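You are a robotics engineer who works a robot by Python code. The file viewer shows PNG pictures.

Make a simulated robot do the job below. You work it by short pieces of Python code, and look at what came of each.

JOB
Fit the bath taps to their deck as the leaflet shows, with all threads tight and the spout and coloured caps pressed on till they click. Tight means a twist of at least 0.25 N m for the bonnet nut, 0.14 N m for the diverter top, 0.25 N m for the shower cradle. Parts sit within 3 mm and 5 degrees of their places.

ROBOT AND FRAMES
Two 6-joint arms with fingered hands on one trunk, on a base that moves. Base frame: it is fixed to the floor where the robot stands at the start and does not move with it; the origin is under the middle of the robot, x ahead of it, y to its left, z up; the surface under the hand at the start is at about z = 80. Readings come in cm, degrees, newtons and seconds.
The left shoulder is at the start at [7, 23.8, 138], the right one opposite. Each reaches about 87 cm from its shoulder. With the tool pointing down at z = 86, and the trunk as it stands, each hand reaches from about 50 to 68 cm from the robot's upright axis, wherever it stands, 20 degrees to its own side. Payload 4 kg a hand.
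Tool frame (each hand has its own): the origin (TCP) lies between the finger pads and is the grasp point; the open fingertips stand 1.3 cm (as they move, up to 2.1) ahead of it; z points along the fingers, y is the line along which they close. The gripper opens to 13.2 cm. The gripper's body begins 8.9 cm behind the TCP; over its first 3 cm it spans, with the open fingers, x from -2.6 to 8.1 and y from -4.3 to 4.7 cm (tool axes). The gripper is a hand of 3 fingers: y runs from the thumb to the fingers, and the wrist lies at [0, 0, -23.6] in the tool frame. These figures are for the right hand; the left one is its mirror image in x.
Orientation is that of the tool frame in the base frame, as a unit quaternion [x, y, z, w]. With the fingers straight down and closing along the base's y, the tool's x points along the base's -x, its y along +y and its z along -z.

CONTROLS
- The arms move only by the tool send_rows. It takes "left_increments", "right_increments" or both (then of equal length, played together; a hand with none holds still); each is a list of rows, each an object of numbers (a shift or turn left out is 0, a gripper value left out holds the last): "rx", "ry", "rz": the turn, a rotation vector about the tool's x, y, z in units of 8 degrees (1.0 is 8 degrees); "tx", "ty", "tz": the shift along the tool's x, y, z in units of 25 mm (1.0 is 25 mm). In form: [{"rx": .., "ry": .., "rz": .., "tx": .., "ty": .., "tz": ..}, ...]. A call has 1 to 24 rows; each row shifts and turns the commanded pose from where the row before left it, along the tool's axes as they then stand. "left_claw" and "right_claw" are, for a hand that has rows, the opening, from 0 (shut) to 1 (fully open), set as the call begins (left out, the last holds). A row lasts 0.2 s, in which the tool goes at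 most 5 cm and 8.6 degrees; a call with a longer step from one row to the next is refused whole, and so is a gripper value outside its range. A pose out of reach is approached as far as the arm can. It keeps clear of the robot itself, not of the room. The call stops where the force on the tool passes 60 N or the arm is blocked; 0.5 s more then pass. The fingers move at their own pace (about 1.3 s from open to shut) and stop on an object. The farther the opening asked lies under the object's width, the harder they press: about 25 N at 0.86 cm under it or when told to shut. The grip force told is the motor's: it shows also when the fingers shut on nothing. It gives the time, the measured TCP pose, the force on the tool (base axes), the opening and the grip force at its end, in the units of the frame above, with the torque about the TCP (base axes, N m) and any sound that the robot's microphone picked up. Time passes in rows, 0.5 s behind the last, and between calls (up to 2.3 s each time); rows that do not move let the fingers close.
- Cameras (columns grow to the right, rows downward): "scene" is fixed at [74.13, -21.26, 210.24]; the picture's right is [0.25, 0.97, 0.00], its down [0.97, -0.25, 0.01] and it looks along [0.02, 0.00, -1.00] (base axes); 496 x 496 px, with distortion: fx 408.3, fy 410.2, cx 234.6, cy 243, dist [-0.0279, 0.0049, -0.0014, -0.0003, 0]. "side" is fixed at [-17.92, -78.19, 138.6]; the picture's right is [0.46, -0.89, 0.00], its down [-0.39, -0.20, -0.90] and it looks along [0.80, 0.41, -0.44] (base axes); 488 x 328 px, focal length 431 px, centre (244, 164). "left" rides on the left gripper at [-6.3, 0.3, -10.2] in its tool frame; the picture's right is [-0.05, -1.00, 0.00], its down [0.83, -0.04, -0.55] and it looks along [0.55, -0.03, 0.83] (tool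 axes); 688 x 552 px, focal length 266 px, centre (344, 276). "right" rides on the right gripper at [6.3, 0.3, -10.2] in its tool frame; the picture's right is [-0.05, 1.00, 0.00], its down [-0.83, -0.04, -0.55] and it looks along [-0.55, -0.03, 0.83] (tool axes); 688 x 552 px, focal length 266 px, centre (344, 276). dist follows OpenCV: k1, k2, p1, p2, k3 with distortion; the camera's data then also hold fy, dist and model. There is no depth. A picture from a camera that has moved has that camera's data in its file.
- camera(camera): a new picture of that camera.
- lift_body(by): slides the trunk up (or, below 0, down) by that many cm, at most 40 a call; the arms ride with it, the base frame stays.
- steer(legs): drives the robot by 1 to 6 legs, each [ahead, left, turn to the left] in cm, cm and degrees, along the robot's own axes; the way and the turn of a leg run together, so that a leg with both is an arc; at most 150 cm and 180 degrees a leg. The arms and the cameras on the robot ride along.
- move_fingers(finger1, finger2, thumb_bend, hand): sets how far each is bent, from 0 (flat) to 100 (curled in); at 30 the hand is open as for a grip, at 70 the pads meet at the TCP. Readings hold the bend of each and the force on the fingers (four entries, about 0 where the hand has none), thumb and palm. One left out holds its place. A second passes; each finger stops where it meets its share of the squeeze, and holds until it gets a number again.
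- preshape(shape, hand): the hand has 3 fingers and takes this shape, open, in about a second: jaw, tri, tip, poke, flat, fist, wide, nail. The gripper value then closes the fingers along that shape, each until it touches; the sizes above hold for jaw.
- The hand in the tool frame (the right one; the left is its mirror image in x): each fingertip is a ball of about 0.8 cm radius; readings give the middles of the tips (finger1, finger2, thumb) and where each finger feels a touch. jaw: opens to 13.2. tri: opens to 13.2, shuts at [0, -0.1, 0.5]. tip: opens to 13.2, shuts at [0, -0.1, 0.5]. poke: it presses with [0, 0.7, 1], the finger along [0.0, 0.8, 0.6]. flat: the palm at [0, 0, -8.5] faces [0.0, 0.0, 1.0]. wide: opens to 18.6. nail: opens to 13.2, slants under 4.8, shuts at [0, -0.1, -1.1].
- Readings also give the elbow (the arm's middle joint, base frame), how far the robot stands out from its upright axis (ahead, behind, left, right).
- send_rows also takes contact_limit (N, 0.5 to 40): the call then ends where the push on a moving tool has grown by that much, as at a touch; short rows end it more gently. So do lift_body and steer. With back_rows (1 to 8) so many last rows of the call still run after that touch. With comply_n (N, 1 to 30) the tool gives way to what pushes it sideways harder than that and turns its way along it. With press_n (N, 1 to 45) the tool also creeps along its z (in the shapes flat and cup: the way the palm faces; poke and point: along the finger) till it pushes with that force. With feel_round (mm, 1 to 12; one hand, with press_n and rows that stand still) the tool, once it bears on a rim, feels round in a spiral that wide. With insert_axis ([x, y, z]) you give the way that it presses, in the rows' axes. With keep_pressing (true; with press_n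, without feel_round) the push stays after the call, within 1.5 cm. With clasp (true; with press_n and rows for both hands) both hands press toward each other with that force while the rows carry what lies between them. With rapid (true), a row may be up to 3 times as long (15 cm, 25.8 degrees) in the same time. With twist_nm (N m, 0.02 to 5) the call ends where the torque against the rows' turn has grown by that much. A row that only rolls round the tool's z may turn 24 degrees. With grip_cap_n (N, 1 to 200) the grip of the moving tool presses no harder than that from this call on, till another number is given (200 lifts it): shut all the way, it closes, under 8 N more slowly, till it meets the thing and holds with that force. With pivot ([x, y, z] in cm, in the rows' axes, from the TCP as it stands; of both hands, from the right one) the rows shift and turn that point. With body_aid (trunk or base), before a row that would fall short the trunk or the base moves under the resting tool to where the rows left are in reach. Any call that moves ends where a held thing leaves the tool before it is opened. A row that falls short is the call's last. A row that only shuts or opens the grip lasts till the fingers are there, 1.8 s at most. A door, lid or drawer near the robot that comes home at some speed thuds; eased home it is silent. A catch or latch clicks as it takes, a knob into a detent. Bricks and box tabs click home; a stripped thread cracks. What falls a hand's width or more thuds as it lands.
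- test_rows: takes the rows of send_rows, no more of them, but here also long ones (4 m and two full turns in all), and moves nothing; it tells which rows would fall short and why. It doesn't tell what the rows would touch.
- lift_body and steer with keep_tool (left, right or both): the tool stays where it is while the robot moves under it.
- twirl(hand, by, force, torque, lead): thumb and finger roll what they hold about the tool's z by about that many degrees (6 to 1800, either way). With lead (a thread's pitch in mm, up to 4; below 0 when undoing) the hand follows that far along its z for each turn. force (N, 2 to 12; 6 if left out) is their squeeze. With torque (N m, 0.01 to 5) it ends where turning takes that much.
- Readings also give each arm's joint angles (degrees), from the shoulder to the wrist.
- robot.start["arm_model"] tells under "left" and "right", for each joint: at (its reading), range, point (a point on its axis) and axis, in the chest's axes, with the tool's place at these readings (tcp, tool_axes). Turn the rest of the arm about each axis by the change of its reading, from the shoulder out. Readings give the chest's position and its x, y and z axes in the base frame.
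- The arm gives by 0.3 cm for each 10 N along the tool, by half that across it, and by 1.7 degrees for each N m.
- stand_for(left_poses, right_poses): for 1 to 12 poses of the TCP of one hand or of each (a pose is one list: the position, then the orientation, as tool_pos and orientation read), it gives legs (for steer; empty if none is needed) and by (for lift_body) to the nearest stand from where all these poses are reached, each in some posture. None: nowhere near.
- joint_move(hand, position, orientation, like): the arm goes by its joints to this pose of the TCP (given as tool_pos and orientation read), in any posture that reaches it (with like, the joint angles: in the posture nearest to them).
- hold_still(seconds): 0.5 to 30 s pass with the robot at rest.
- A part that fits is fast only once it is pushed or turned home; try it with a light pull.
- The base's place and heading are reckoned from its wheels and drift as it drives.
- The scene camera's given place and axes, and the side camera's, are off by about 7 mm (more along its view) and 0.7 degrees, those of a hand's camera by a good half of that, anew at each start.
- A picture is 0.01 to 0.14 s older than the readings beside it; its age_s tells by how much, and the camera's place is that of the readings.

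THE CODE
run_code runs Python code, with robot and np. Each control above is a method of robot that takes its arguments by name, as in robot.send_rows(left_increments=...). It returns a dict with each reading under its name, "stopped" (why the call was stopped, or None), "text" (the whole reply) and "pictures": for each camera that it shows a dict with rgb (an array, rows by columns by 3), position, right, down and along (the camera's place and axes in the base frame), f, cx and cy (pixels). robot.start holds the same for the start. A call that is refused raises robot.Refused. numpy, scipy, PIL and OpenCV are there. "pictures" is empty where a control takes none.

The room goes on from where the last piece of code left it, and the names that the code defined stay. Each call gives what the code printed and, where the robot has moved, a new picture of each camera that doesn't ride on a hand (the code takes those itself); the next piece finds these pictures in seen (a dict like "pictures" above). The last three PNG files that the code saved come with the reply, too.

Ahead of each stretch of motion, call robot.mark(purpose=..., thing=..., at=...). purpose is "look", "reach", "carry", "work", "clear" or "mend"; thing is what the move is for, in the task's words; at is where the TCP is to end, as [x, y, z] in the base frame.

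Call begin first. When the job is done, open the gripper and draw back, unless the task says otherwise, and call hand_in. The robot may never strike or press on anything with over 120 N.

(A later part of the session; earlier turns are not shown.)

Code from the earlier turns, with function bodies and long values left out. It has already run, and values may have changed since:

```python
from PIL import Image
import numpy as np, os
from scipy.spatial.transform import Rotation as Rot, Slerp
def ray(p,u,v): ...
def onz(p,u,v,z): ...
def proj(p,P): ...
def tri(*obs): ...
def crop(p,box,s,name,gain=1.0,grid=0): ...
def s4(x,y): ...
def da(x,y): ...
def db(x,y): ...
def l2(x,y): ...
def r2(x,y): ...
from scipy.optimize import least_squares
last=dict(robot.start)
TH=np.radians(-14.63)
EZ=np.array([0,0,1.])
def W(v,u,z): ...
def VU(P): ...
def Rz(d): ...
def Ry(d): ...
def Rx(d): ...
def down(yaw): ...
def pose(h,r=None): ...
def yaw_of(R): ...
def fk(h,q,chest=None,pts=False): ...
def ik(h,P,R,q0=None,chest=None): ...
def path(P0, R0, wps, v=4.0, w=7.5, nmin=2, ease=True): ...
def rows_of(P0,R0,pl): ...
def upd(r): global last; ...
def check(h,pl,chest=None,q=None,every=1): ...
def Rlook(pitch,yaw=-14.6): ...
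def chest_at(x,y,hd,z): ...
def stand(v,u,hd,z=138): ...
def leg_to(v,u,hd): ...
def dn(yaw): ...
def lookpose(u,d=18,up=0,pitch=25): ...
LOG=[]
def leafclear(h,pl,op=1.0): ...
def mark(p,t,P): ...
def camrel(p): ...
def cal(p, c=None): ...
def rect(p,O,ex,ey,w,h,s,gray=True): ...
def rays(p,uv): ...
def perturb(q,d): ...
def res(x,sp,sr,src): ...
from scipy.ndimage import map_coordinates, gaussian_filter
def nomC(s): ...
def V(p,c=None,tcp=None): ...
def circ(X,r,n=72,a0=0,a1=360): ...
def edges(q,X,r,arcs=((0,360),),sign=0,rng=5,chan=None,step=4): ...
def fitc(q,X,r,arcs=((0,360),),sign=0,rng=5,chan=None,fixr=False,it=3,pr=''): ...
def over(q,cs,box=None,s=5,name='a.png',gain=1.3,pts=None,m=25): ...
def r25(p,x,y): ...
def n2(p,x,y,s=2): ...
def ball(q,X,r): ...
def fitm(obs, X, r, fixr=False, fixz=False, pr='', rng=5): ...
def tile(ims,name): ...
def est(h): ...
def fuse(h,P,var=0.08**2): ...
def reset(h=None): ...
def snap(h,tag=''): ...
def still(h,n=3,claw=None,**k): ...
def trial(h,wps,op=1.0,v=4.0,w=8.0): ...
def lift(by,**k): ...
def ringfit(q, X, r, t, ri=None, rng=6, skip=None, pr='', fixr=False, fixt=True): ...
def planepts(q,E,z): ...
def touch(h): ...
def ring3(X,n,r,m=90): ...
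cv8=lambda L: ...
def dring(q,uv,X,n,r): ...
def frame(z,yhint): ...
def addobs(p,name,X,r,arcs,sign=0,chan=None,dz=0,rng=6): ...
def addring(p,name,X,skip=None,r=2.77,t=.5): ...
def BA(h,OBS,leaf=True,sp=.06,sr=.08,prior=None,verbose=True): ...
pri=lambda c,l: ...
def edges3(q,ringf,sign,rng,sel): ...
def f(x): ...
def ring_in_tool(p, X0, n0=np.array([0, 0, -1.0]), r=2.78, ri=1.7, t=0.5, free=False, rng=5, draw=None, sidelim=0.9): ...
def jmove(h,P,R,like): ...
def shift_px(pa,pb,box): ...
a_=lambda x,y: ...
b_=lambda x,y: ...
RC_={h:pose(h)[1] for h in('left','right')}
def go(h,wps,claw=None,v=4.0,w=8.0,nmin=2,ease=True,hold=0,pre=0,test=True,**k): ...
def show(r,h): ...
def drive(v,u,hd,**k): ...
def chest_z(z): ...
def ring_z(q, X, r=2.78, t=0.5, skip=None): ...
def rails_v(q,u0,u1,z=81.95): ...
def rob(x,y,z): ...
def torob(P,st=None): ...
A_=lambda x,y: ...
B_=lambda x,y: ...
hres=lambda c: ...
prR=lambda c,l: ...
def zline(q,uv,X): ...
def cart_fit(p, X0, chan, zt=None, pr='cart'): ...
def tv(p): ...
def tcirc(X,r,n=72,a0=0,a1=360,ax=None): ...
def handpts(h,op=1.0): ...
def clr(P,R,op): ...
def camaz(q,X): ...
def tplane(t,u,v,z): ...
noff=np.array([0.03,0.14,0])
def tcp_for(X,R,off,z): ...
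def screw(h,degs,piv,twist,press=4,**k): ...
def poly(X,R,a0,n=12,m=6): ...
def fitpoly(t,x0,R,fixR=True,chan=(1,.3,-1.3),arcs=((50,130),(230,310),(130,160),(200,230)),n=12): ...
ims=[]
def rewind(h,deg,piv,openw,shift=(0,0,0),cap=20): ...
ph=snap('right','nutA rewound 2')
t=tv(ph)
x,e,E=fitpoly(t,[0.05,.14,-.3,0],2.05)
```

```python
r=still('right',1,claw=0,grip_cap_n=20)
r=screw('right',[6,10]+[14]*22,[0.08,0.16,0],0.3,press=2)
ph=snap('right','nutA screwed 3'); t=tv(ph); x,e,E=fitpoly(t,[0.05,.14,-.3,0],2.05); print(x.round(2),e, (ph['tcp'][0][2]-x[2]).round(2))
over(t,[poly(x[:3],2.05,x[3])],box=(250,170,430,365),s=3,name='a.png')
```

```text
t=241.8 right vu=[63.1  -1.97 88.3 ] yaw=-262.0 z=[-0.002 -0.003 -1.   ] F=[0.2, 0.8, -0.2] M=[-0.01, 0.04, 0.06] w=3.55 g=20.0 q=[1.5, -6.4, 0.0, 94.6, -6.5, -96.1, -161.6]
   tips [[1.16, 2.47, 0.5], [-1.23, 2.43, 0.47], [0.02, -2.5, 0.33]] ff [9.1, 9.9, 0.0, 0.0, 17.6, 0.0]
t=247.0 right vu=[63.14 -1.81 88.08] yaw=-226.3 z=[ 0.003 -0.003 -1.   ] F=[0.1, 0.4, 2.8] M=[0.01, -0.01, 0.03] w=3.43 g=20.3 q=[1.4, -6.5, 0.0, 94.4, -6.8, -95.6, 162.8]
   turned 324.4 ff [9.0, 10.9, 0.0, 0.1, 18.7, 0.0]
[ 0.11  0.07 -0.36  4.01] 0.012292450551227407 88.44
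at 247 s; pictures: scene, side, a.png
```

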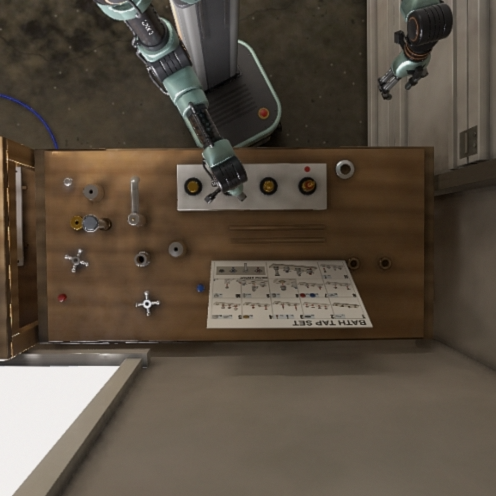

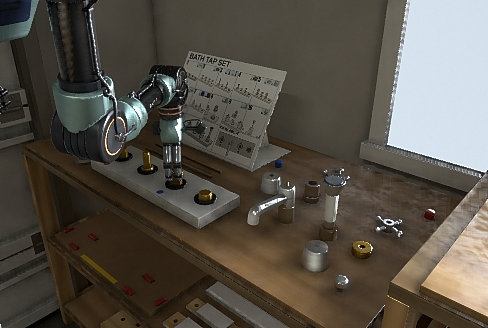

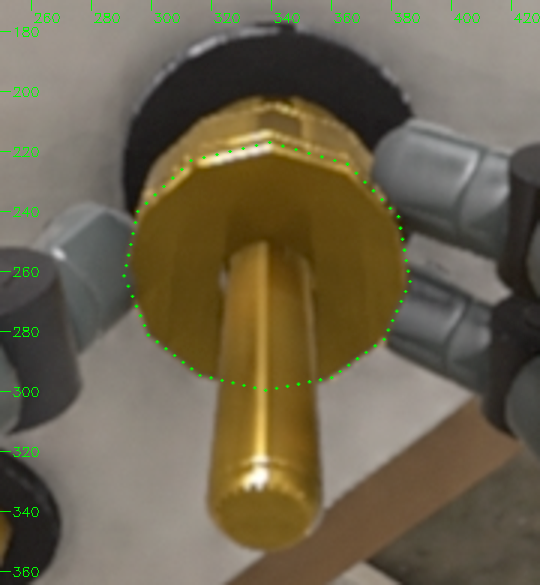

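```python
def nutfit(tag):
    global ph,t
    ph=snap('right',tag); t=tv(ph); x,e,E=fitpoly(t,[0.05,.14,-.35,0],2.05); print('  nut',x.round(2),round(e,3),'top z',(ph['tcp'][0][2]-x[2]).round(2)); return x
for i in range(2):
    back=last['right_joint angles'][6]+163
    r=rewind('right',back,[x[0],x[1],0],5.4,shift=(x[0]-.03,x[1]-.14,x[2]+.3))
    x=nutfit('rew')
    r=still('right',1,claw=0,grip_cap_n=20)
    r=screw('right',[6,10]+[14]*22,[x[0],x[1]-.03,0],0.3,press=2)
    x=nutfit('scr')
    if r['stopped'] or abs(r['right_moment'][2])>.15: break
over(t,[poly(x[:3],2.05,x[3])],box=(250,170,430,365),s=3,name='a.png'); print(r['text'])
```

```text
t=251.5 right vu=[63.25 -1.97 88.24] yaw=-260.0 z=[ 0.001 -0.003 -1.   ] F=[-0.2, 0.8, 0.5] M=[-0.02, 0.0, 0.0] w=5.37 g=0.0 q=[1.5, -6.2, 0.0, 94.5, -6.3, -95.9, -163.4]
  nut [ 0.04  0.21 -0.25 31.33] 0.013 top z 88.54
t=252.9 right vu=[63.23 -2.02 88.1 ] yaw=-260.3 z=[ 0.001 -0.003 -1.   ] F=[-0.8, -0.5, -0.4] M=[0.01, -0.01, 0.0] w=3.55 g=13.8 q=[1.5, -6.2, 0.0, 94.4, -6.3, -95.8, -163.2]
   tips [[1.2, 2.53, 0.52], [-1.21, 2.58, 0.54], [0.03, -2.49, 0.41]] ff [5.6, 7.0, 0.0, 0.0, 11.2, 0.0]
t=257.0 right vu=[62.81 -1.66 87.93] yaw=-112.9 z=[ 0.002  0.001 -1.   ] F=[-1.3, 1.8, -0.1] M=[-0.02, 0.01, -0.07] w=3.43 g=20.7 q=[1.2, -6.7, 0.0, 94.3, -6.5, -95.4, 49.5]
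    stopped in row 17 (right hand): the torque grew by the amount asked; the commanded pose is now the measured one
   turned 212.7 ff [10.2, 10.8, 0.0, 0.0, 19.3, 0.0]
  nut [ 0.01  0.11 -0.42 15.76] 0.012 top z 88.32
time: 257.0
left_tool_pos: [49.01, 32.15, 101.27]
left_orientation: [0.991, 0.019, 0.128, -0.024]
left_contact_force: [0.8, -0.1, 0.5]
left_moment: [-0.01, -0.04, -0.01]
left_gripper_width: 4.07
left_finger_force: 0.1
left_shape: jaw
left_bend: [58.0, 58.0, 58.0]
left_finger forces: [0.0, 0.0, 0.0, 0.0, 0.0, 0.1]
left_fingertips: [[-1.17, 2.88, 0.46], [1.21, 2.77, 0.54], [-0.04, -2.9, 0.34]]
left_joint angles: [-7.1, 25.3, 0.0, 123.7, 23.8, -98.6, -86.3]
left_elbow: [12.75, 30.82, 114.36]
right_tool_pos: [60.35, -17.47, 87.93]
right_orientation: [0.897, 0.442, 0.001, 0.0]
right_contact_force: [-1.3, 1.8, -0.1]
right_moment: [-0.02, 0.01, -0.07]
right_gripper_width: 3.43
right_finger_force: 20.7
right_shape: jaw
right_bend: [61.0, 60.0, 60.0]
right_finger forces: [10.2, 10.8, 0.0, 0.0, 19.3, 0.0]
right_fingertips: [[1.19, 2.43, 0.37], [-1.17, 2.45, 0.5], [0.03, -2.49, 0.41]]
right_touch: [[0.92, 2.0, 0.36], [-0.86, 2.01, 0.53], [-0.04, -1.82, 0.35]]
right_joint angles: [1.2, -6.7, 0.0, 94.3, -6.5, -95.4, 49.5]
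right_elbow: [29.35, -24.53, 111.84]
right joints allow a turn about the tool's z of: [120.0, -220.0]
trunk travel left (down, up): [-87.9, 6.1]
robot x, y, heading: [14.38, -7.48, 12.4]
stands out: [50.1, 26.6, 44.4, 29.8]
chest position: [14.76, -7.3, 143.35]
chest axes: [[0.9766, 0.2151, -0.0013], [-0.2151, 0.9766, -0.0005], [0.0011, 0.0008, 1.0]]
stopped in row 17 (right hand): the torque grew by the amount asked; the commanded pose is now the measured one
at 257 s; pictures: scene, side, a.png
```

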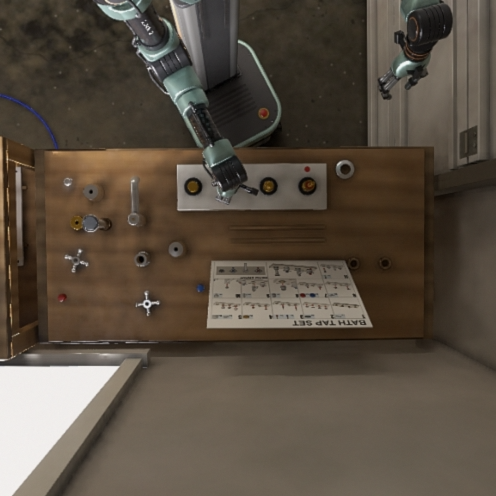

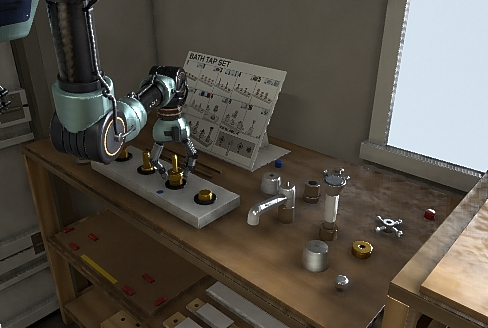

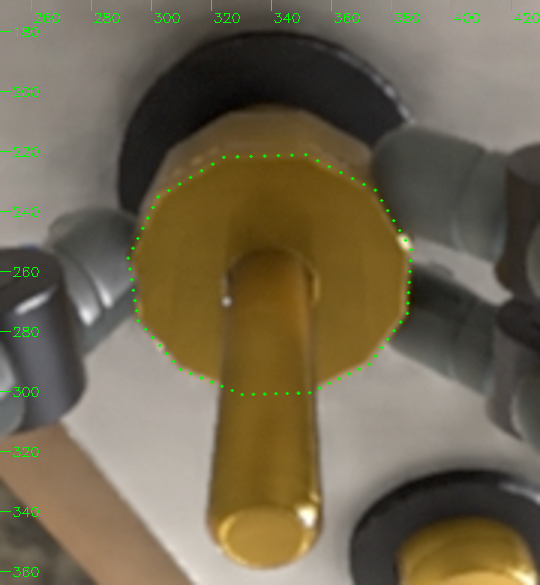

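```python
yaw0=yaw_of(pose('right')[1]); a0=x[3]
r=screw('right',[1.5]*14,[0.02,0.12,0],0.40,press=0,grip_cap_n=28)
x=nutfit('snug'); print('hand turned',yaw0-yaw_of(pose('right')[1]),'nut in hand',x[3]-a0)
```

```text
t=258.6 right vu=[62.82 -1.61 87.94] yaw=-117.8 z=[ 0.003 -0.    -1.   ] F=[-0.7, 1.3, -0.5] M=[0.01, 0.01, 0.28] w=3.35 g=24.9 q=[1.1, -6.9, 0.0, 94.4, -7.0, -95.2, 54.4]
    stopped in row 5 (right hand): the torque grew by the amount asked; the commanded pose is now the measured one
   turned 4.9 ff [13.9, 11.5, 0.0, 0.0, 23.6, 0.0]
  nut [ 0.02  0.13 -0.44 11.98] 0.011 top z 88.36
hand turned 4.922960199119061 nut in hand -3.7808993529818267
at 259 s; pictures: scene, side
```

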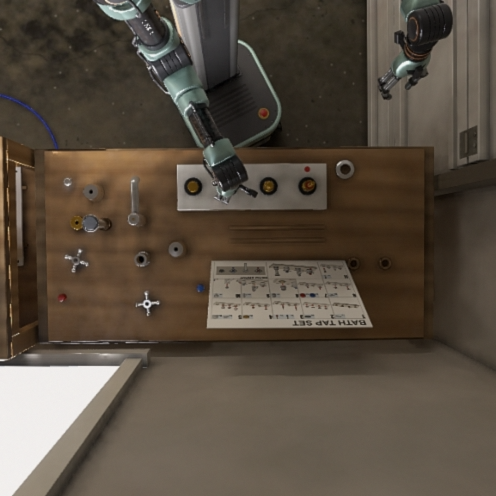

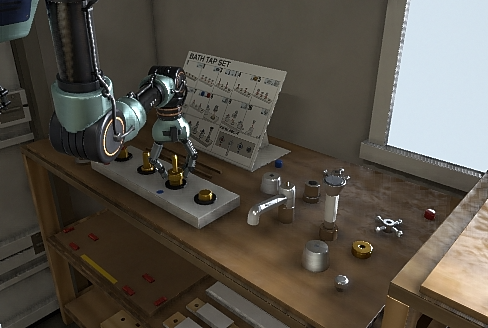

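```python
P0,R0=est('right')
def yw(R): return (yaw_of(R)-np.degrees(TH)+270)%360-270
wps=[(P0+EZ*7.5,dn(-105)),(W(62.5,-18,98),dn(-45)),(W(63,-36,97),dn(20)),(W(70,-50,92),dn(70)),(W(73.3,-49.2,88),dn(78)),(W(73.3,-49.2,82.7),dn(78))]
for z in (143.3,139):
    print(z); check('right',path(P0,R0,wps,4,8,2,True),chest_z(z),every=4)
crop(seen['scene'],(40,160,230,320),5,'a.png',1.3,20)
```

```text
143.3
0 [ 60.5 -17.5  89.9] [  2.  -7.   0.  97.  -7. -99.  51.] err 0.0 elb [ 29. -24. 112.] wr [ 60. -17. 114.]
4 [ 59.7 -20.2  96.9] [   2.   -3.    0.  110.   -3. -112.   22.] err 0.0 elb [ 30. -26. 112.] wr [ 60. -20. 121.]
8 [ 56.7 -30.4  97.9] [  -8.   25.    0.  119.   26. -108.    4.] err 0.0 elb [ 28. -42. 114.] wr [ 57. -30. 122.]
12 [ 54.2 -39.1  97.9] [-24.  58.   0. 120.  52. -84. -15.] err 0.0 elb [ 28. -56. 127.] wr [ 54. -39. 122.]
15 [ 52.4 -45.4  97.5] [-45.  90.   0. 116.  67. -52. -30.] err 1.33 elb [ 35. -60. 141.] wr [ 54. -45. 120.]
16 [ 52.1 -47.6  97.3] [-46.  90.   0. 112.  69. -51. -42.] err 2.25 elb [ 35. -60. 141.] wr [ 54. -46. 120.]
17 [ 51.9 -49.8  97.1] [-47.  90.   0. 108.  72. -49. -54.] err 2.97 elb [ 35. -60. 141.] wr [ 54. -48. 119.]
18 [ 51.9 -52.2  96.8] [-47.  90.   0. 104.  77. -48. -68.] err 3.48 elb [ 35. -60. 141.] wr [ 55. -51. 118.]
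19 [ 52.1 -55.1  96.5] [-48.  90.   0.  97.  83. -46. -85.] err 3.72 elb [ 35. -60. 141.] wr [ 56. -54. 118.]
20 [ 52.4 -58.3  95.9] [ -50.   90.    0.   91.   90.  -44. -103.] err 3.47 elb [ 35. -60. 141.] wr [ 56. -58. 117.]
21 [ 52.9 -61.3  95.1] [ -51.   90.    0.   84.   98.  -42. -121.] err 2.67 elb [ 35. -60. 141.] wr [ 55. -62. 117.]
22 [ 53.6 -63.9  94.2] [ -53.   90.    0.   80.  104.  -40. -136.] err 1.43 elb [ 35. -60. 141.] wr [ 55. -64. 117.]
24 [ 55.7 -66.1  91.4] [ -29.   71.    0.   71.   82.  -57. -156.] err 0.0 elb [ 30. -59. 133.] wr [ 56. -66. 115.]
26 [ 58.5 -66.1  84.7] [  -5.   52.    0.   53.   61.  -63. -172.] err 0.88 elb [ 33. -53. 124.] wr [ 58. -65. 109.]
27 [ 58.5 -66.1  82.7] [  -4.   50.    0.   51.   58.  -62. -172.] err 1.61 elb [ 33. -52. 123.] wr [ 58. -65. 107.]
139
0 [ 60.5 -17.5  89.9] [   3.   -8.    0.  103.   -8. -106.   50.] err 0.0 elb [ 30. -24. 108.] wr [ 60. -17. 114.]
2 [ 60.4 -17.6  95.7] [   5.  -10.    0.  111.  -11. -115.   35.] err 0.6 elb [ 31. -22. 108.] wr [ 60. -17. 119.]
3 [ 60.2 -18.5  96.4] [   4.   -8.    0.  113.   -9. -115.   27.] err 1.22 elb [ 30. -23. 108.] wr [ 60. -18. 119.]
4 [ 59.7 -20.2  96.9] [   2.   -5.    0.  115.   -5. -115.   21.] err 1.86 elb [ 30. -26. 107.] wr [ 59. -20. 119.]
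5 [ 59.  -22.4  97.3] [  -0.    3.    0.  118.    4. -115.   17.] err 2.28 elb [ 30. -30. 107.] wr [ 58. -23. 119.]
6 [ 58.2 -25.   97.6] [  -2.   13.    0.  121.   16. -115.   15.] err 2.05 elb [ 30. -36. 108.] wr [ 57. -26. 120.]
7 [ 57.4 -27.7  97.8] [  -4.   22.    0.  123.   25. -115.   13.] err 1.13 elb [ 30. -40. 109.] wr [ 57. -29. 121.]
8 [ 56.7 -30.4  97.9] [  -5.   29.    0.  124.   32. -114.    9.] err 0.0 elb [ 30. -44. 111.] wr [ 57. -30. 122.]
12 [ 54.2 -39.1  97.9] [-30.  80.   0. 125.  64. -72.  -3.] err 0.0 elb [ 33. -60. 133.] wr [ 54. -39. 122.]
13 [ 53.5 -41.2  97.8] [-36.  90.   0. 123.  68. -62.  -9.] err 1.14 elb [ 36. -60. 137.] wr [ 54. -40. 121.]
14 [ 52.9 -43.3  97.6] [-37.  90.   0. 121.  69. -61. -19.] err 2.4 elb [ 36. -60. 137.] wr [ 55. -41. 120.]
15 [ 52.4 -45.4  97.5] [-38.  90.   0. 118.  71. -61. -30.] err 3.56 elb [ 36. -60. 137.] wr [ 56. -43. 119.]
16 [ 52.1 -47.6  97.3] [-39.  90.   0. 114.  73. -60. -42.] err 4.57 elb [ 35. -60. 137.] wr [ 56. -45. 119.]
17 [ 51.9 -49.8  97.1] [-39.  90.   0. 110.  75. -59. -55.] err 5.39 elb [ 35. -60. 137.] wr [ 57. -47. 118.]
18 [ 51.9 -52.2  96.8] [-40.  90.   0. 105.  79. -58. -69.] err 5.98 elb [ 35. -60. 137.] wr [ 58. -50. 117.]
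19 [ 52.1 -55.1  96.5] [-41.  90.   0.  98.  85. -56. -86.] err 6.3 elb [ 35. -60. 137.] wr [ 59. -53. 116.]
20 [ 52.4 -58.3  95.9] [ -42.   90.    0.   90.   91.  -54. -104.] err 6.12 elb [ 35. -60. 137.] wr [ 59. -58. 116.]
21 [ 52.9 -61.3  95.1] [ -44.   90.    0.   83.   98.  -52. -122.] err 5.36 elb [ 35. -60. 137.] wr [ 58. -62. 116.]
22 [ 53.6 -63.9  94.2] [ -46.   90.    0.   77.  104.  -49. -138.] err 4.15 elb [ 35. -60. 137.] wr [ 58. -65. 115.]
23 [ 54.4 -65.6  93. ] [ -48.   90.    0.   75.  107.  -47. -149.] err 2.72 elb [ 35. -60. 137.] wr [ 57. -66. 115.]
24 [ 55.7 -66.1  91.4] [ -49.   90.    0.   75.  107.  -44. -157.] err 0.89 elb [ 35. -60. 137.] wr [ 57. -66. 115.]
27 [ 58.5 -66.1  82.7] [  -7.   55.    0.   55.   64.  -65. -172.] err 0.06 elb [ 33. -54. 121.] wr [ 58. -66. 106.]
at 259 s; pictures: a.png
```

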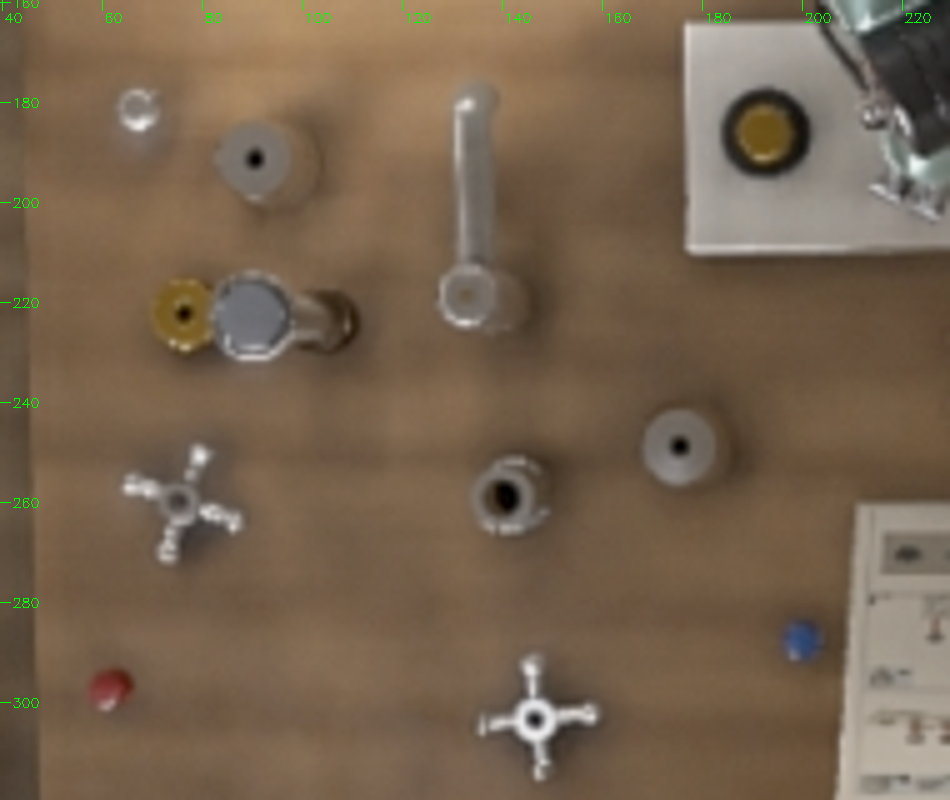

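```python
q0=np.array([-5,30,0,90,30,-80,-150.])
for st in [(18,-12,5),(18,-12,15),(18,-16,15),(18,-16,22),(18,-20,27)]:
    ch=stand(*st,143.3); print(st)
    for P,y in [(W(63,-40,96),20),(W(68,-49,94),50),(W(73.3,-49.2,90),62),(W(73.3,-49.2,82.6),62),(W(64,-44.5,85),0),(W(61,-52,83.5),0),(W(82,-18.8,85),0)]:
        qq,e=ik('right',P,dn(y),q0,ch); print('   ',VU(P),y,qq.round(0),round(e,2))
for st in [(16,-3,55),(16,-3,60),(18,5,50),(18,12,40),(18,20,30)]:
    ch=stand(*st,143.3); print(st)
    for P,y in [(W(63.2,22,96),125),(W(63.2,22,88),125),(W(63.2,22,101),60),(W(63.1,10,93),60),(W(58,34.3,82),60),(W(82,-18.8,85),60)]:
        qq,e=ik('right',P,dn(y),q0,ch); print('   ',VU(P),y,qq.round(0),round(e,2))
```

```text
(18, -12, 5)
    [ 63. -40.  96.] 20 [   3.   18.    0.  105.   18. -107. -100.] 0.0
    [ 68. -49.  94.] 50 [  10.   28.    0.   87.   28.  -97. -137.] 0.0
    [ 73.3 -49.2  90. ] 62 [  22.   22.    0.   65.   20.  -89. -156.] 0.0
    [ 73.3 -49.2  82.6] 62 [  27.   19.    0.   45.   17.  -74. -161.] 0.0
    [ 64.  -44.5  85. ] 0 [  3.  19.   0.  83.  19. -87. -87.] 0.0
    [ 61.  -52.   83.5] 0 [ -2.  29.   0.  80.  30. -80. -90.] 0.0
    [ 82.  -18.8  85. ] 0 [ 52. -10.   0.  11.  -7. -61. -74.] 2.66
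(18, -12, 15)
    [ 63. -40.  96.] 20 [-12.  40.   0. 112.  40. -96. -81.] 0.0
    [ 68. -49.  94.] 50 [  -7.   49.    0.   94.   49.  -85. -122.] 0.0
    [ 73.3 -49.2  90. ] 62 [   7.   38.    0.   74.   37.  -85. -146.] 0.0
    [ 73.3 -49.2  82.6] 62 [  12.   31.    0.   57.   31.  -74. -154.] 0.0
    [ 64.  -44.5  85. ] 0 [-10.  34.   0.  90.  34. -80. -75.] 0.0
    [ 61.  -52.   83.5] 0 [-18.  44.   0.  85.  45. -69. -78.] 0.0
    [ 82.  -18.8  85. ] 0 [ 45.  -1.   0.  24.  -0. -69. -74.] 0.0
(18, -16, 15)
    [ 63. -40.  96.] 20 [  -8.   30.    0.  113.   30. -102.  -84.] 0.0
    [ 68. -49.  94.] 50 [  -5.   42.    0.   97.   42.  -91. -120.] 0.0
    [ 73.3 -49.2  90. ] 62 [   8.   33.    0.   78.   33.  -88. -144.] 0.0
    [ 73.3 -49.2  82.6] 62 [  12.   27.    0.   62.   27.  -77. -150.] 0.0
    [ 64.  -44.5  85. ] 0 [ -8.  27.   0.  92.  27. -84. -74.] 0.0
    [ 61.  -52.   83.5] 0 [-17.  39.   0.  89.  39. -73. -75.] 0.0
    [ 82.  -18.8  85. ] 0 [ 52.  -4.   0.  11.  -3. -62. -71.] 0.51
(18, -16, 22)
    [ 63. -40.  96.] 20 [-20.  49.   0. 117.  45. -88. -68.] 0.0
    [ 68. -49.  94.] 50 [ -21.   61.    0.  100.   58.  -74. -109.] 0.0
    [ 73.3 -49.2  90. ] 62 [  -4.   45.    0.   83.   46.  -81. -135.] 0.0
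    [ 73.3 -49.2  82.6] 62 [   1.   36.    0.   67.   38.  -73. -144.] 0.0
    [ 64.  -44.5  85. ] 0 [-18.  38.   0.  95.  37. -76. -65.] 0.0
    [ 61.  -52.   83.5] 0 [-29.  49.   0.  92.  48. -62. -66.] 0.0
    [ 82.  -18.8  85. ] 0 [ 37.   3.   0.  38.   2. -75. -70.] 0.0
(18, -20, 27)
    [ 63. -40.  96.] 20 [-24.  51.   0. 120.  45. -86. -60.] 0.0
    [ 68. -49.  94.] 50 [-31.  69.   0. 105.  62. -66. -97.] 0.0
    [ 73.3 -49.2  90. ] 62 [ -12.   49.    0.   88.   50.  -77. -126.] 0.0
    [ 73.3 -49.2  82.6] 62 [  -5.   38.    0.   73.   41.  -72. -136.] 0.0
    [ 64.  -44.5  85. ] 0 [-23.  39.   0.  99.  37. -74. -57.] 0.0
    [ 61.  -52.   83.5] 0 [-35.  51.   0.  97.  47. -59. -57.] 0.0
    [ 82.  -18.8  85. ] 0 [ 35.   4.   0.  42.   4. -77. -66.] 0.0
(16, -3, 55)
    [63.2 22.  96. ] 125 [  12.    1.    0.   96.    1. -108. -160.] 0.0
    [63.2 22.  88. ] 125 [  11.    1.    0.   83.    1.  -94. -160.] 0.0
    [ 63.2  22.  101. ] 60 [  14.    1.    0.  102.    1. -115.  -95.] 0.7
    [63.1 10.  93. ] 60 [  -7.   18.    0.  110.   18. -102.  -89.] 0.0
    [58.  34.3 82. ] 60 [ 31. -11.   0.  40.  -9. -72. -86.] 0.0
    [ 82.  -18.8  85. ] 60 [ -27.   60.    0.   70.   71.  -55. -116.] 0.0
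(16, -3, 60)
    [63.2 22.  96. ] 125 [   8.    9.    0.  100.   10. -108. -153.] 0.0
    [63.2 22.  88. ] 125 [   6.    7.    0.   88.    7.  -94. -155.] 0.0
    [ 63.2  22.  101. ] 60 [  10.   11.    0.  106.   12. -115.  -86.] 0.77
    [63.1 10.  93. ] 60 [-13.  28.   0. 113.  28. -97. -79.] 0.0
    [58.  34.3 82. ] 60 [ 26.  -6.   0.  50.  -6. -76. -86.] 0.0
    [ 82.  -18.8  85. ] 60 [ -40.   65.    0.   70.   83.  -45. -116.] 0.0
(18, 5, 50)
    [63.2 22.  96. ] 125 [   3.   -0.    0.  108.   -0. -110. -165.] 0.0
    [63.2 22.  88. ] 125 [   1.   -0.    0.   95.   -0.  -96. -165.] 0.0
    [ 63.2  22.  101. ] 60 [   3.   -0.    0.  114.   -0. -115. -100.] 1.72
    [63.1 10.  93. ] 60 [ -16.   22.    0.  118.   22. -100.  -90.] 0.0
    [58.  34.3 82. ] 60 [ 15. -14.   0.  64. -14. -80. -94.] 0.0
    [ 82.  -18.8  85. ] 60 [ -31.   62.    0.   69.   75.  -52. -124.] 0.0
(18, 12, 40)
    [63.2 22.  96. ] 125 [   1.   -2.    0.  109.    0. -111. -172.] 1.99
    [63.2 22.  88. ] 125 [  -1.   -4.    0.   96.   -3.  -96. -172.] 1.79
    [ 63.2  22.  101. ] 60 [   2.   -8.    0.  116.   -9. -115. -114.] 1.62
    [63.1 10.  93. ] 60 [ -15.   20.    0.  117.   19. -101. -101.] 0.0
    [58.  34.3 82. ] 60 [   9.  -19.    0.   69.  -19.  -80. -103.] 0.0
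    [ 82.  -18.8  85. ] 60 [ -11.   54.    0.   59.   63.  -63. -138.] 0.0
(18, 20, 30)
    [63.2 22.  96. ] 125 [  -2.    5.    0.  114.   13. -111. -172.] 6.01
    [63.2 22.  88. ] 125 [  -2.   -1.    0.   98.    2.  -97. -172.] 6.98
    [ 63.2  22.  101. ] 60 [  -0.  -10.    0.  117.  -12. -115. -125.] 1.56
    [63.1 10.  93. ] 60 [ -14.   21.    0.  116.   21. -101. -111.] 0.0
    [58.  34.3 82. ] 60 [   3.  -22.    0.   76.  -23.  -80. -115.] 0.0
    [ 82.  -18.8  85. ] 60 [  12.   46.    0.   41.   50.  -68. -156.] 0.0
at 259 s; pictures: none, as the robot has not moved
```

```python
P0,R0=est('right')
mark('clear','bonnet nut',P0+EZ*8.3)
r=go('right',[(P0+EZ*2,R0),(P0+EZ*8.3,dn(-92))],claw=6.6/13.2,pre=1,grip_cap_n=20,v=3)
NB=W(73.4,-49.3,83.0)
mark('reach','bonnet nut',NB-EZ*.3)
drive(18,-12,13)
Rn=dn(62)
r=go('right',[(W(63,-38,96),dn(-20)),(W(66.5,-48.5,93.5),dn(40)),(W(72.8,-49.6,89.5),Rn),(W(73.3,-49.4,87.0),Rn)])
ph=snap('right','nutB hover'); q=V(ph); Image.fromarray(ph['rgb']).save('b.png')
```

```text
t=261.2 right vu=[62.75 -1.78 96.18] yaw=-92.5 z=[-0.     0.003 -1.   ] F=[-0.4, 0.3, 0.3] M=[-0.01, -0.02, 0.0] w=6.5 g=0.1 q=[2.8, -8.8, 0.0, 107.5, -9.2, -110.0, 26.9]
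   rows 6 err [-0.16 -0.14 -0.04] [ 0.16 -0.02 -0.46]
base [ 18.444 -12.259] 12.63 None [14.84, -16.36, 143.41] L [ 52.351  27.463 101.4  ] R [ 63.921 -22.009  96.11 ]
t=268.2 right vu=[ 73.34 -49.5   87.18] yaw=62.0 z=[ 0.     0.003 -1.   ] F=[0.2, -0.8, 1.2] M=[0.0, -0.03, 0.02] w=6.51 g=0.1 q=[11.1, 32.5, 0.0, 68.5, 32.3, -82.8, -150.7]
   rows 23 err [ 0.04 -0.1   0.18] [ 0.15 -0.06  0.02]
at 268 s; pictures: scene, side, b.png
```

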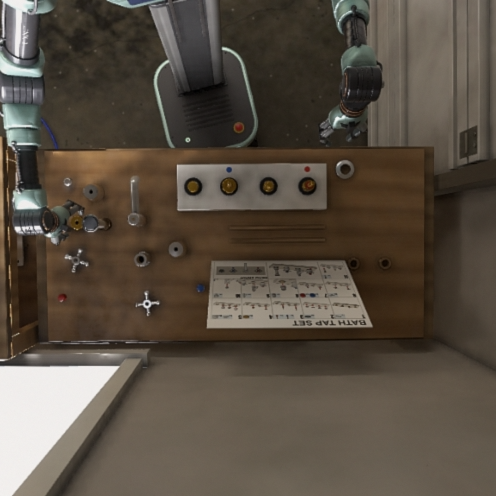

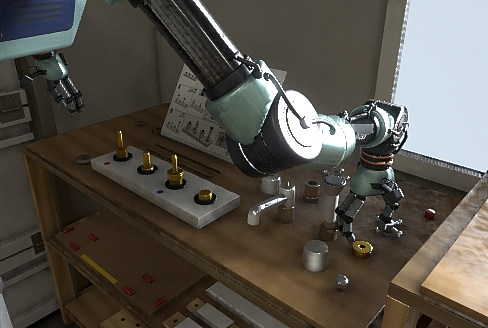

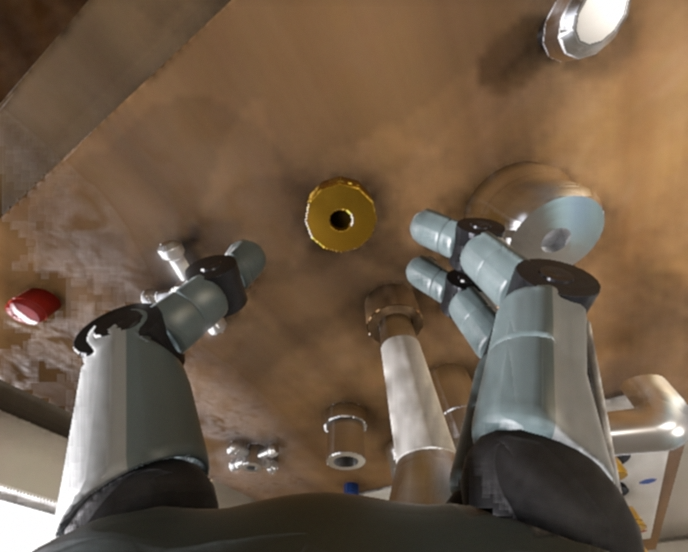

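```python
t=tv(ph); x0=tplane(t,341,219,87.1-82.9); print(x0)
x,e,E=fitpoly(t,np.r_[x0,0],2.05,arcs=((70,290),)); P,R=ph['tcp']; X=P+R.apply(x[:3]); print(x.round(2),e,VU(X),VU(P))
print('hole at z=82.9',VU(onz(q,341,219.3,82.9)))
over(t,[poly(x[:3],2.05,x[3])],box=(290,165,395,265),s=7,name='a.png')
for p in LOG:
    if 'nut' in p['tag']: print(p['tag'],VU(p['tcp'][0]).round(2))
```

```text
[0.247 0.149 4.2  ]
[0.03 0.16 4.56 1.09] 0.02531902029077758 [ 73.182 -49.391  82.531] [ 73.334 -49.456  87.089]
hole at z=82.9 [ 73.095 -49.581  82.9  ]
nutA pre [ 57.94 -23.5   87.81]
nutA low [ 57.04 -23.32  82.74]
nutA hover [63.1  -1.62 95.26]
nutA hover [63.1  -1.62 95.26]
nutA lowered [63.17 -1.83 89.49]
nutA on post [63.17 -1.85 88.62]
nutA screwed [63.14 -1.8  88.27]
nutA rewound [63.28 -1.74 88.09]
nutA regrip [63.28 -1.76 88.08]
nutA screwed 2 [63.06 -1.61 87.82]
nutA rewound 2 [63.19 -1.94 88.32]
nutA screwed 3 [63.06 -1.84 88.08]
nutB hover [ 73.33 -49.46  87.09]
at 268 s; pictures: a.png
```

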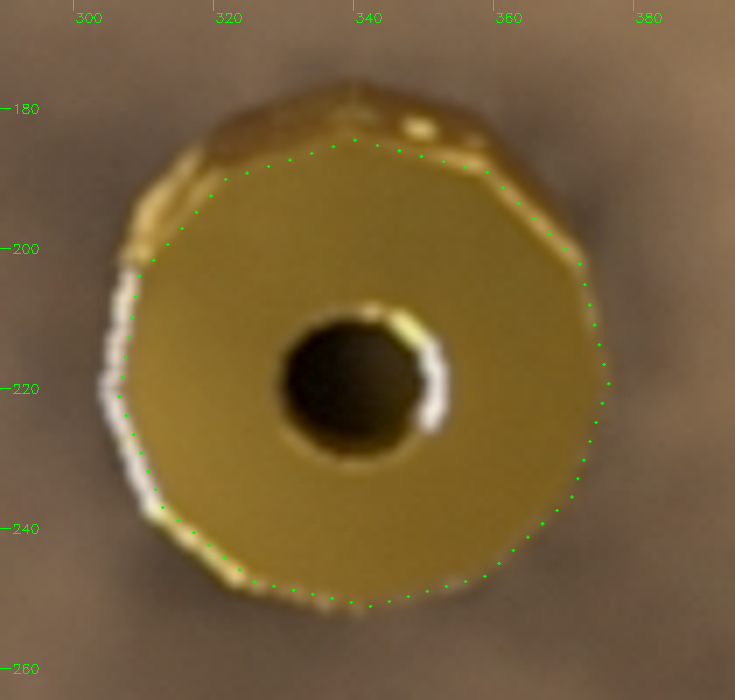

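```python
NB=W(73.14,-49.54,82.95)
r=go('right',[(tcp_for(NB,Rn,noff,85.0),Rn),(tcp_for(NB,Rn,noff,82.72),Rn)],v=1.5)
ph=snap('right','nutB low'); t=tv(ph); x,e,E=fitpoly(t,[0.05,.14,-.25,0],2.05); print(x.round(2),e, (ph['tcp'][0][2]-x[2]).round(2))
over(t,[poly(x[:3],2.05,x[3])],box=(230,170,460,365),s=3,name='a.png')
```

```text
t=269.3 right vu=[ 73.33 -49.7   82.6 ] yaw=61.9 z=[-0.003 -0.002 -1.   ] F=[-0.8, 0.4, 0.0] M=[0.03, 0.02, 0.05] w=6.51 g=0.1 q=[14.2, 29.0, 0.0, 57.3, 28.9, -75.4, -154.8]
   rows 4 err [ 0.05 -0.12 -0.12] [-0.09  0.21 -0.08]
[-0.13  0.17 -0.08 31.74] 0.013459296260109221 82.72
at 269 s; pictures: scene, side, a.png
```

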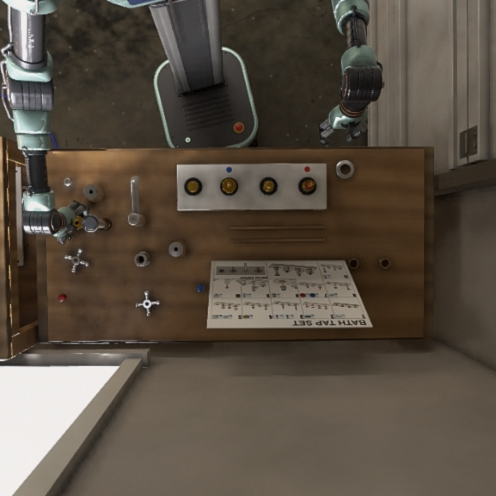

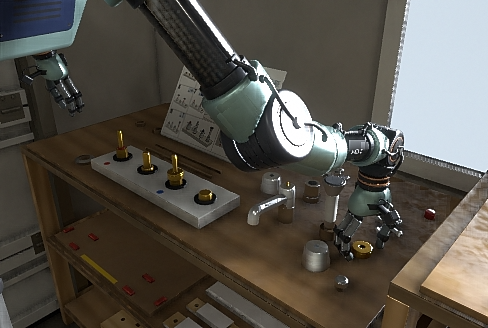

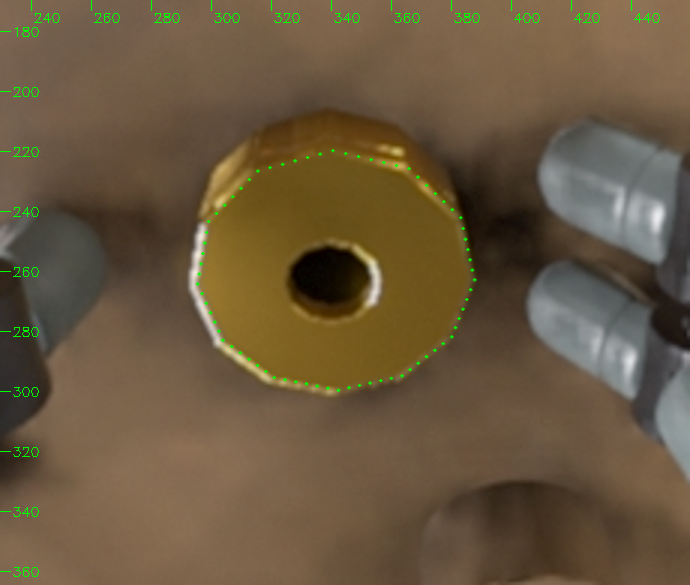

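```python
r=still('right',2,claw=0,grip_cap_n=20)
HOn=W(63.2,22.0,87.4)
mark('carry','bonnet nut',HOn+EZ*1.3)
st=(16,-3,58); ch=stand(*st,143.3); qh,e=ik('right',HOn+EZ*9.5,dn(130),q0,ch); print(qh.round(0),e)
Pc,Rc=fk('right',qh); Rc=Rot.from_matrix(Rc); print(VU(Pc),yw(Rc))
P0,R0=est('right')
wps=[(P0+EZ*4,R0),(W(68,-49,92),dn(58)),(W(64.5,-42,96.5),dn(66)),(Pc*[1,1,0]+EZ*97.2,dn(yw(Rc)))]
check('right',path(P0,R0,wps),every=3)
r=go('right',wps)
ph=snap('right','nutB carried'); t=tv(ph); x,e,E=fitpoly(t,[0.05,.14,-.25,0],2.05); print(x.round(2),e)
over(t,[poly(x[:3],2.05,x[3])],box=(230,170,460,365),s=3,name='a.png')
```

```text
t=271.2 right vu=[ 73.33 -49.72  82.59] yaw=61.9 z=[-0.003 -0.002 -1.   ] F=[-0.4, -0.3, 0.4] M=[-0.01, 0.0, 0.0] w=3.52 g=13.6 q=[14.2, 29.0, 0.0, 57.4, 28.9, -75.5, -154.7]
   tips [[1.23, 2.51, 0.47], [-1.19, 2.61, 0.48], [-0.01, -2.51, 0.27]] ff [8.1, 9.8, 0.0, 0.1, 17.0, 0.0]
[  10.    6.    0.  100.    6. -110. -161.] 8.029879074180807e-14
[ 69.162 -27.942  96.77 ] 84.84205174345158
0 [ 58.3 -66.6  84.5] [  13.   30.    0.   61.   30.  -78. -153.] err 0.0 elb [ 30. -57. 117.] wr [ 58. -67. 108.]
3 [ 53.1 -64.   92.7] [  -4.   42.    0.   92.   42.  -88. -135.] err 0.0 elb [ 22. -62. 120.] wr [ 53. -64. 116.]
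6 [ 52.2 -54.4  96.8] [  -5.   33.    0.  110.   34. -102. -136.] err 0.0 elb [ 21. -58. 116.] wr [ 52. -54. 120.]
9 [ 58.5 -45.7  97.2] [   8.    9.    0.  103.    9. -111. -158.] err 0.0 elb [ 28. -45. 112.] wr [ 58. -46. 121.]
10 [ 59.9 -44.5  97.2] [  10.    6.    0.  100.    6. -111. -161.] err 0.0 elb [ 29. -44. 113.] wr [ 60. -44. 121.]
t=274.1 right vu=[ 69.15 -27.84  97.1 ] yaw=84.7 z=[ 0.002 -0.001 -1.   ] F=[-0.3, -0.9, -0.8] M=[-0.03, -0.01, -0.01] w=3.47 g=20.0 q=[9.8, 5.7, 0.0, 101.2, 6.0, -110.9, -160.7]
   rows 11 err [-0.01  0.11 -0.1 ] [-0.09 -0.07 -0.16]
[-0.04  0.09 -0.32 -0.29] 0.012916000418546458
at 274 s; pictures: scene, side, a.png
```

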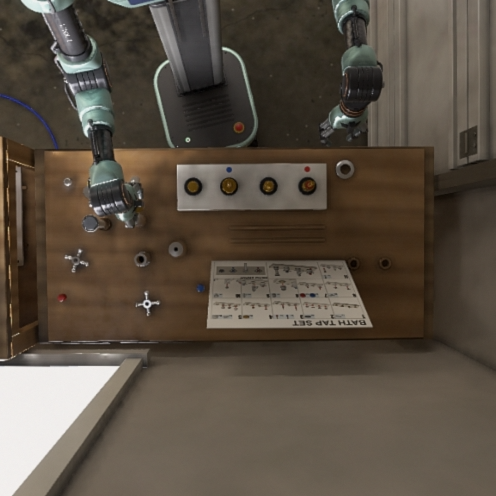

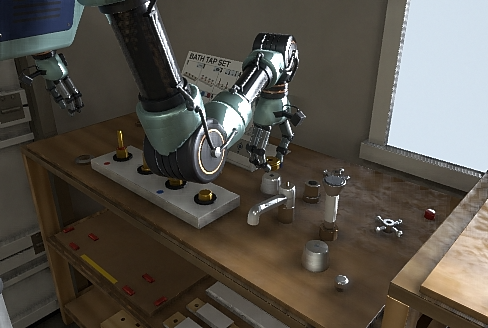

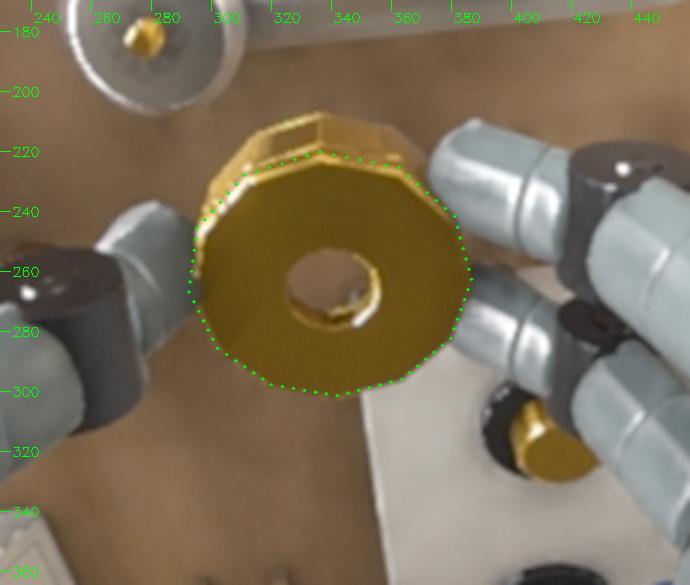

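```python
drive(16,-3,58)
ph=snap('right','nutB over hot'); q=V(ph); t=tv(ph); x,e,E=fitpoly(t,[0.05,.14,-.25,0],2.05); print(x.round(2),e, VU(ph['tcp'][0]),yw(ph['tcp'][1]))
crop(ph,(240,100,470,330),4,'a.png',1.4,20); Image.fromarray(ph['rgb']).save('b.png')
```

```text
base [15.787 -2.752] 59.73 None [14.75, -6.49, 143.36] L [ 10.415  49.144 101.27 ] R [62.023 23.311 97.2  ]
[-0.09  0.1  -0.31 30.03] 0.01413765558134291 [62.028 23.31  97.185] -228.71258583377136
at 277 s; pictures: scene, side, a.png, b.png
```

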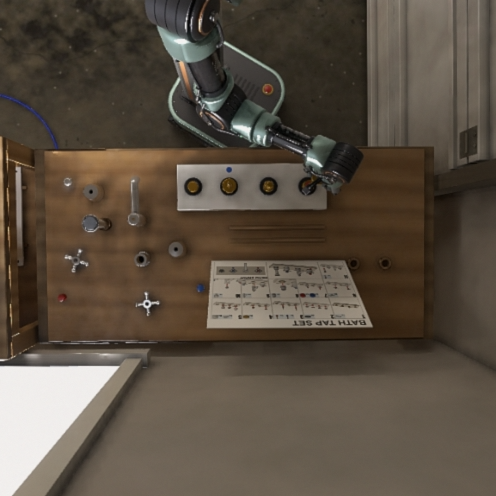

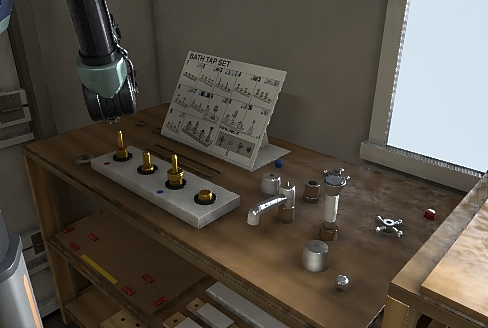

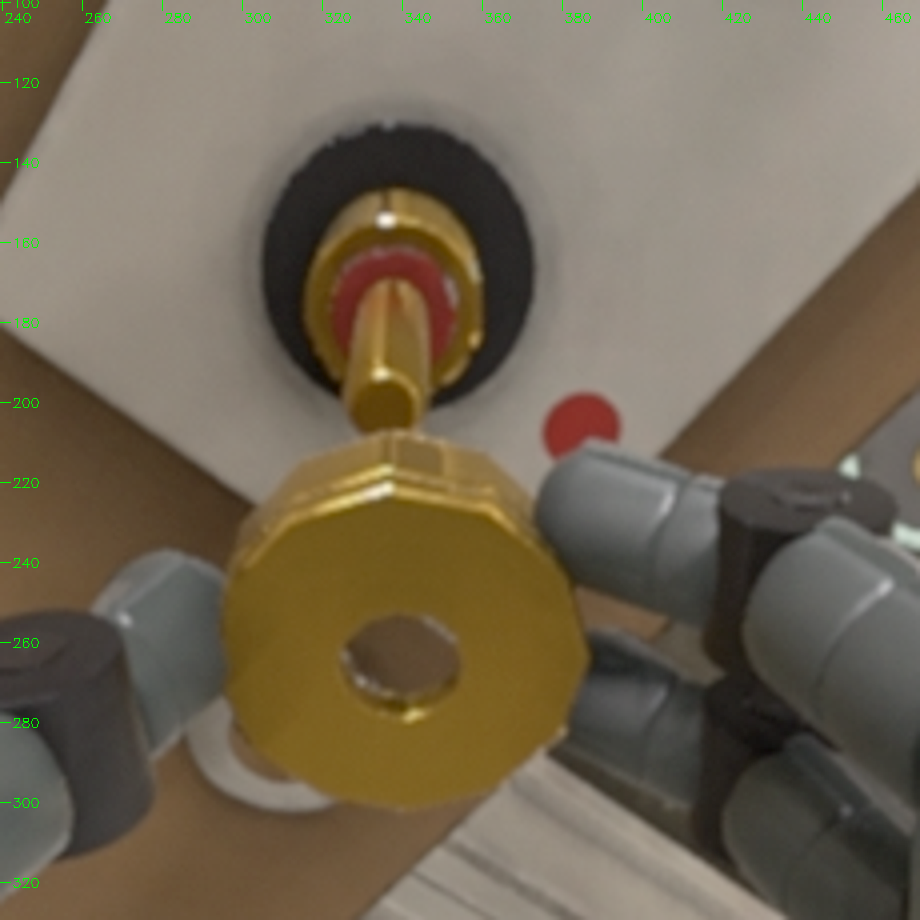

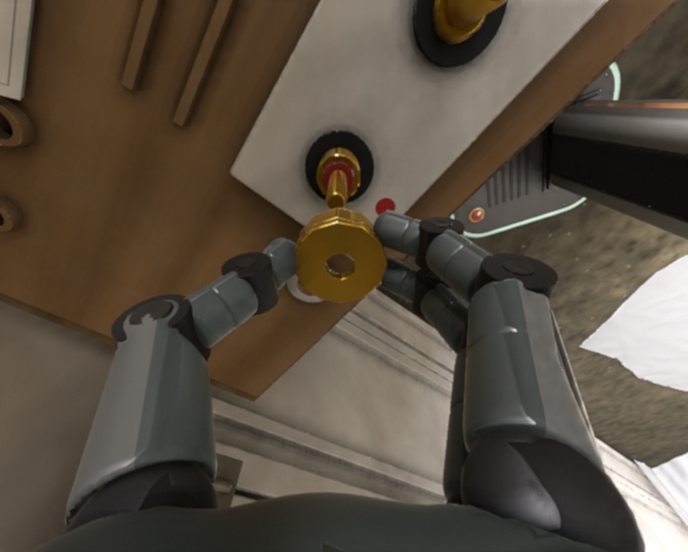

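```python
X0=onz(q,338,177,87.4); print('post',VU(X0),'stem top',VU(onz(q,335.6,201,92.9)))
a=camaz(q,X0)
Xw,rw=ringfit(q,X0*[1,1,0]+EZ*84.9,2.7,0.5,skip=[(a+180,40)],pr='washer')
Xp,rp=fitm([(q,[(a-130,a-70),(a+70,a+130)],0)],X0,1.6,fixz=True,pr='post',rng=3)
print('dot',VU(onz(q,385,207,84.4)))
S_=onz(q,335.6,201,92.9)
over(q,[circ(Xw,rw),circ(Xp,rp),circ(S_,.6),circ(S_*[1,1,0]+EZ*87.75,.6),circ(S_*[1,1,0]+EZ*87.4,1.6)],box=(290,120,410,220),s=8)
print('hole',[tplane(t,339.8,265.8,z).round(2) for z in(-.3,-.2)])
```

```text
post [62.896 22.411 87.4  ] stem top [62.948 22.416 92.9  ]
washer vu [62.86 22.4  84.9 ] r 2.752 inl 63 / 66 rms 0.018
post vu [62.87 22.42 87.4 ] r 1.627 inl 30 / 30 rms 0.02
dot [57.662 22.418 84.4  ]
hole [array([-0.11,  0.1 , -0.3 ]), array([-0.17,  0.1 , -0.2 ])]
at 277 s; pictures: a.png
```

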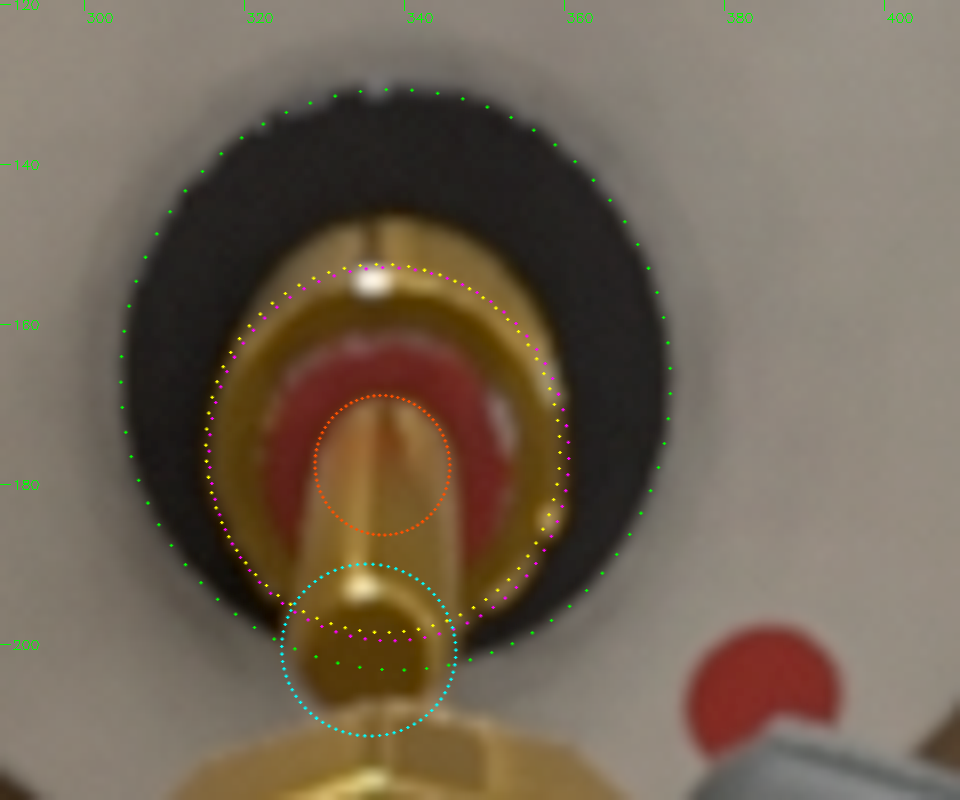

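```python
HOn=W(62.9,22.42,87.4); Rs=dn(132); no=np.array([-.1,.1,0])
r=go('right',[(tcp_for(HOn,Rs,no,95.8),Rs),(tcp_for(HOn,Rs,no,94.6),Rs)],v=1.0)
ph=snap('right','nutB hover2'); q=V(ph); print('est',VU(ph['tcp'][0]),'want',VU(tcp_for(HOn,Rs,no,94.6)))
X0=HOn; a=camaz(q,X0)
Xw,rw=ringfit(q,X0*[1,1,0]+EZ*84.9,2.75,0.5,skip=[(a+180,70)],pr='washer',fixr=True)
over(q,[circ(Xw,rw),circ(HOn,1.6),circ(HOn+EZ*.35,.6)],box=(290,130,410,240),s=7)
```

```text
t=278.0 right vu=[62.99 22.47 94.7 ] yaw=-228.3 z=[ 0.  0. -1.] F=[-0.1, 0.9, -1.1] M=[-0.01, 0.0, -0.02] w=3.47 g=19.9 q=[8.2, 8.0, 0.0, 98.3, 8.2, -106.3, -161.2]
   rows 5 err [-0.05  0.05  0.1 ] [-0.  -0.  -0.3]
est [63.015 22.432 94.676] want [63.041 22.413 94.6  ]
washer vu [62.84 22.5  84.9 ] r 2.75 inl 35 / 48 rms 0.025
at 278 s; pictures: scene, side, a.png
```

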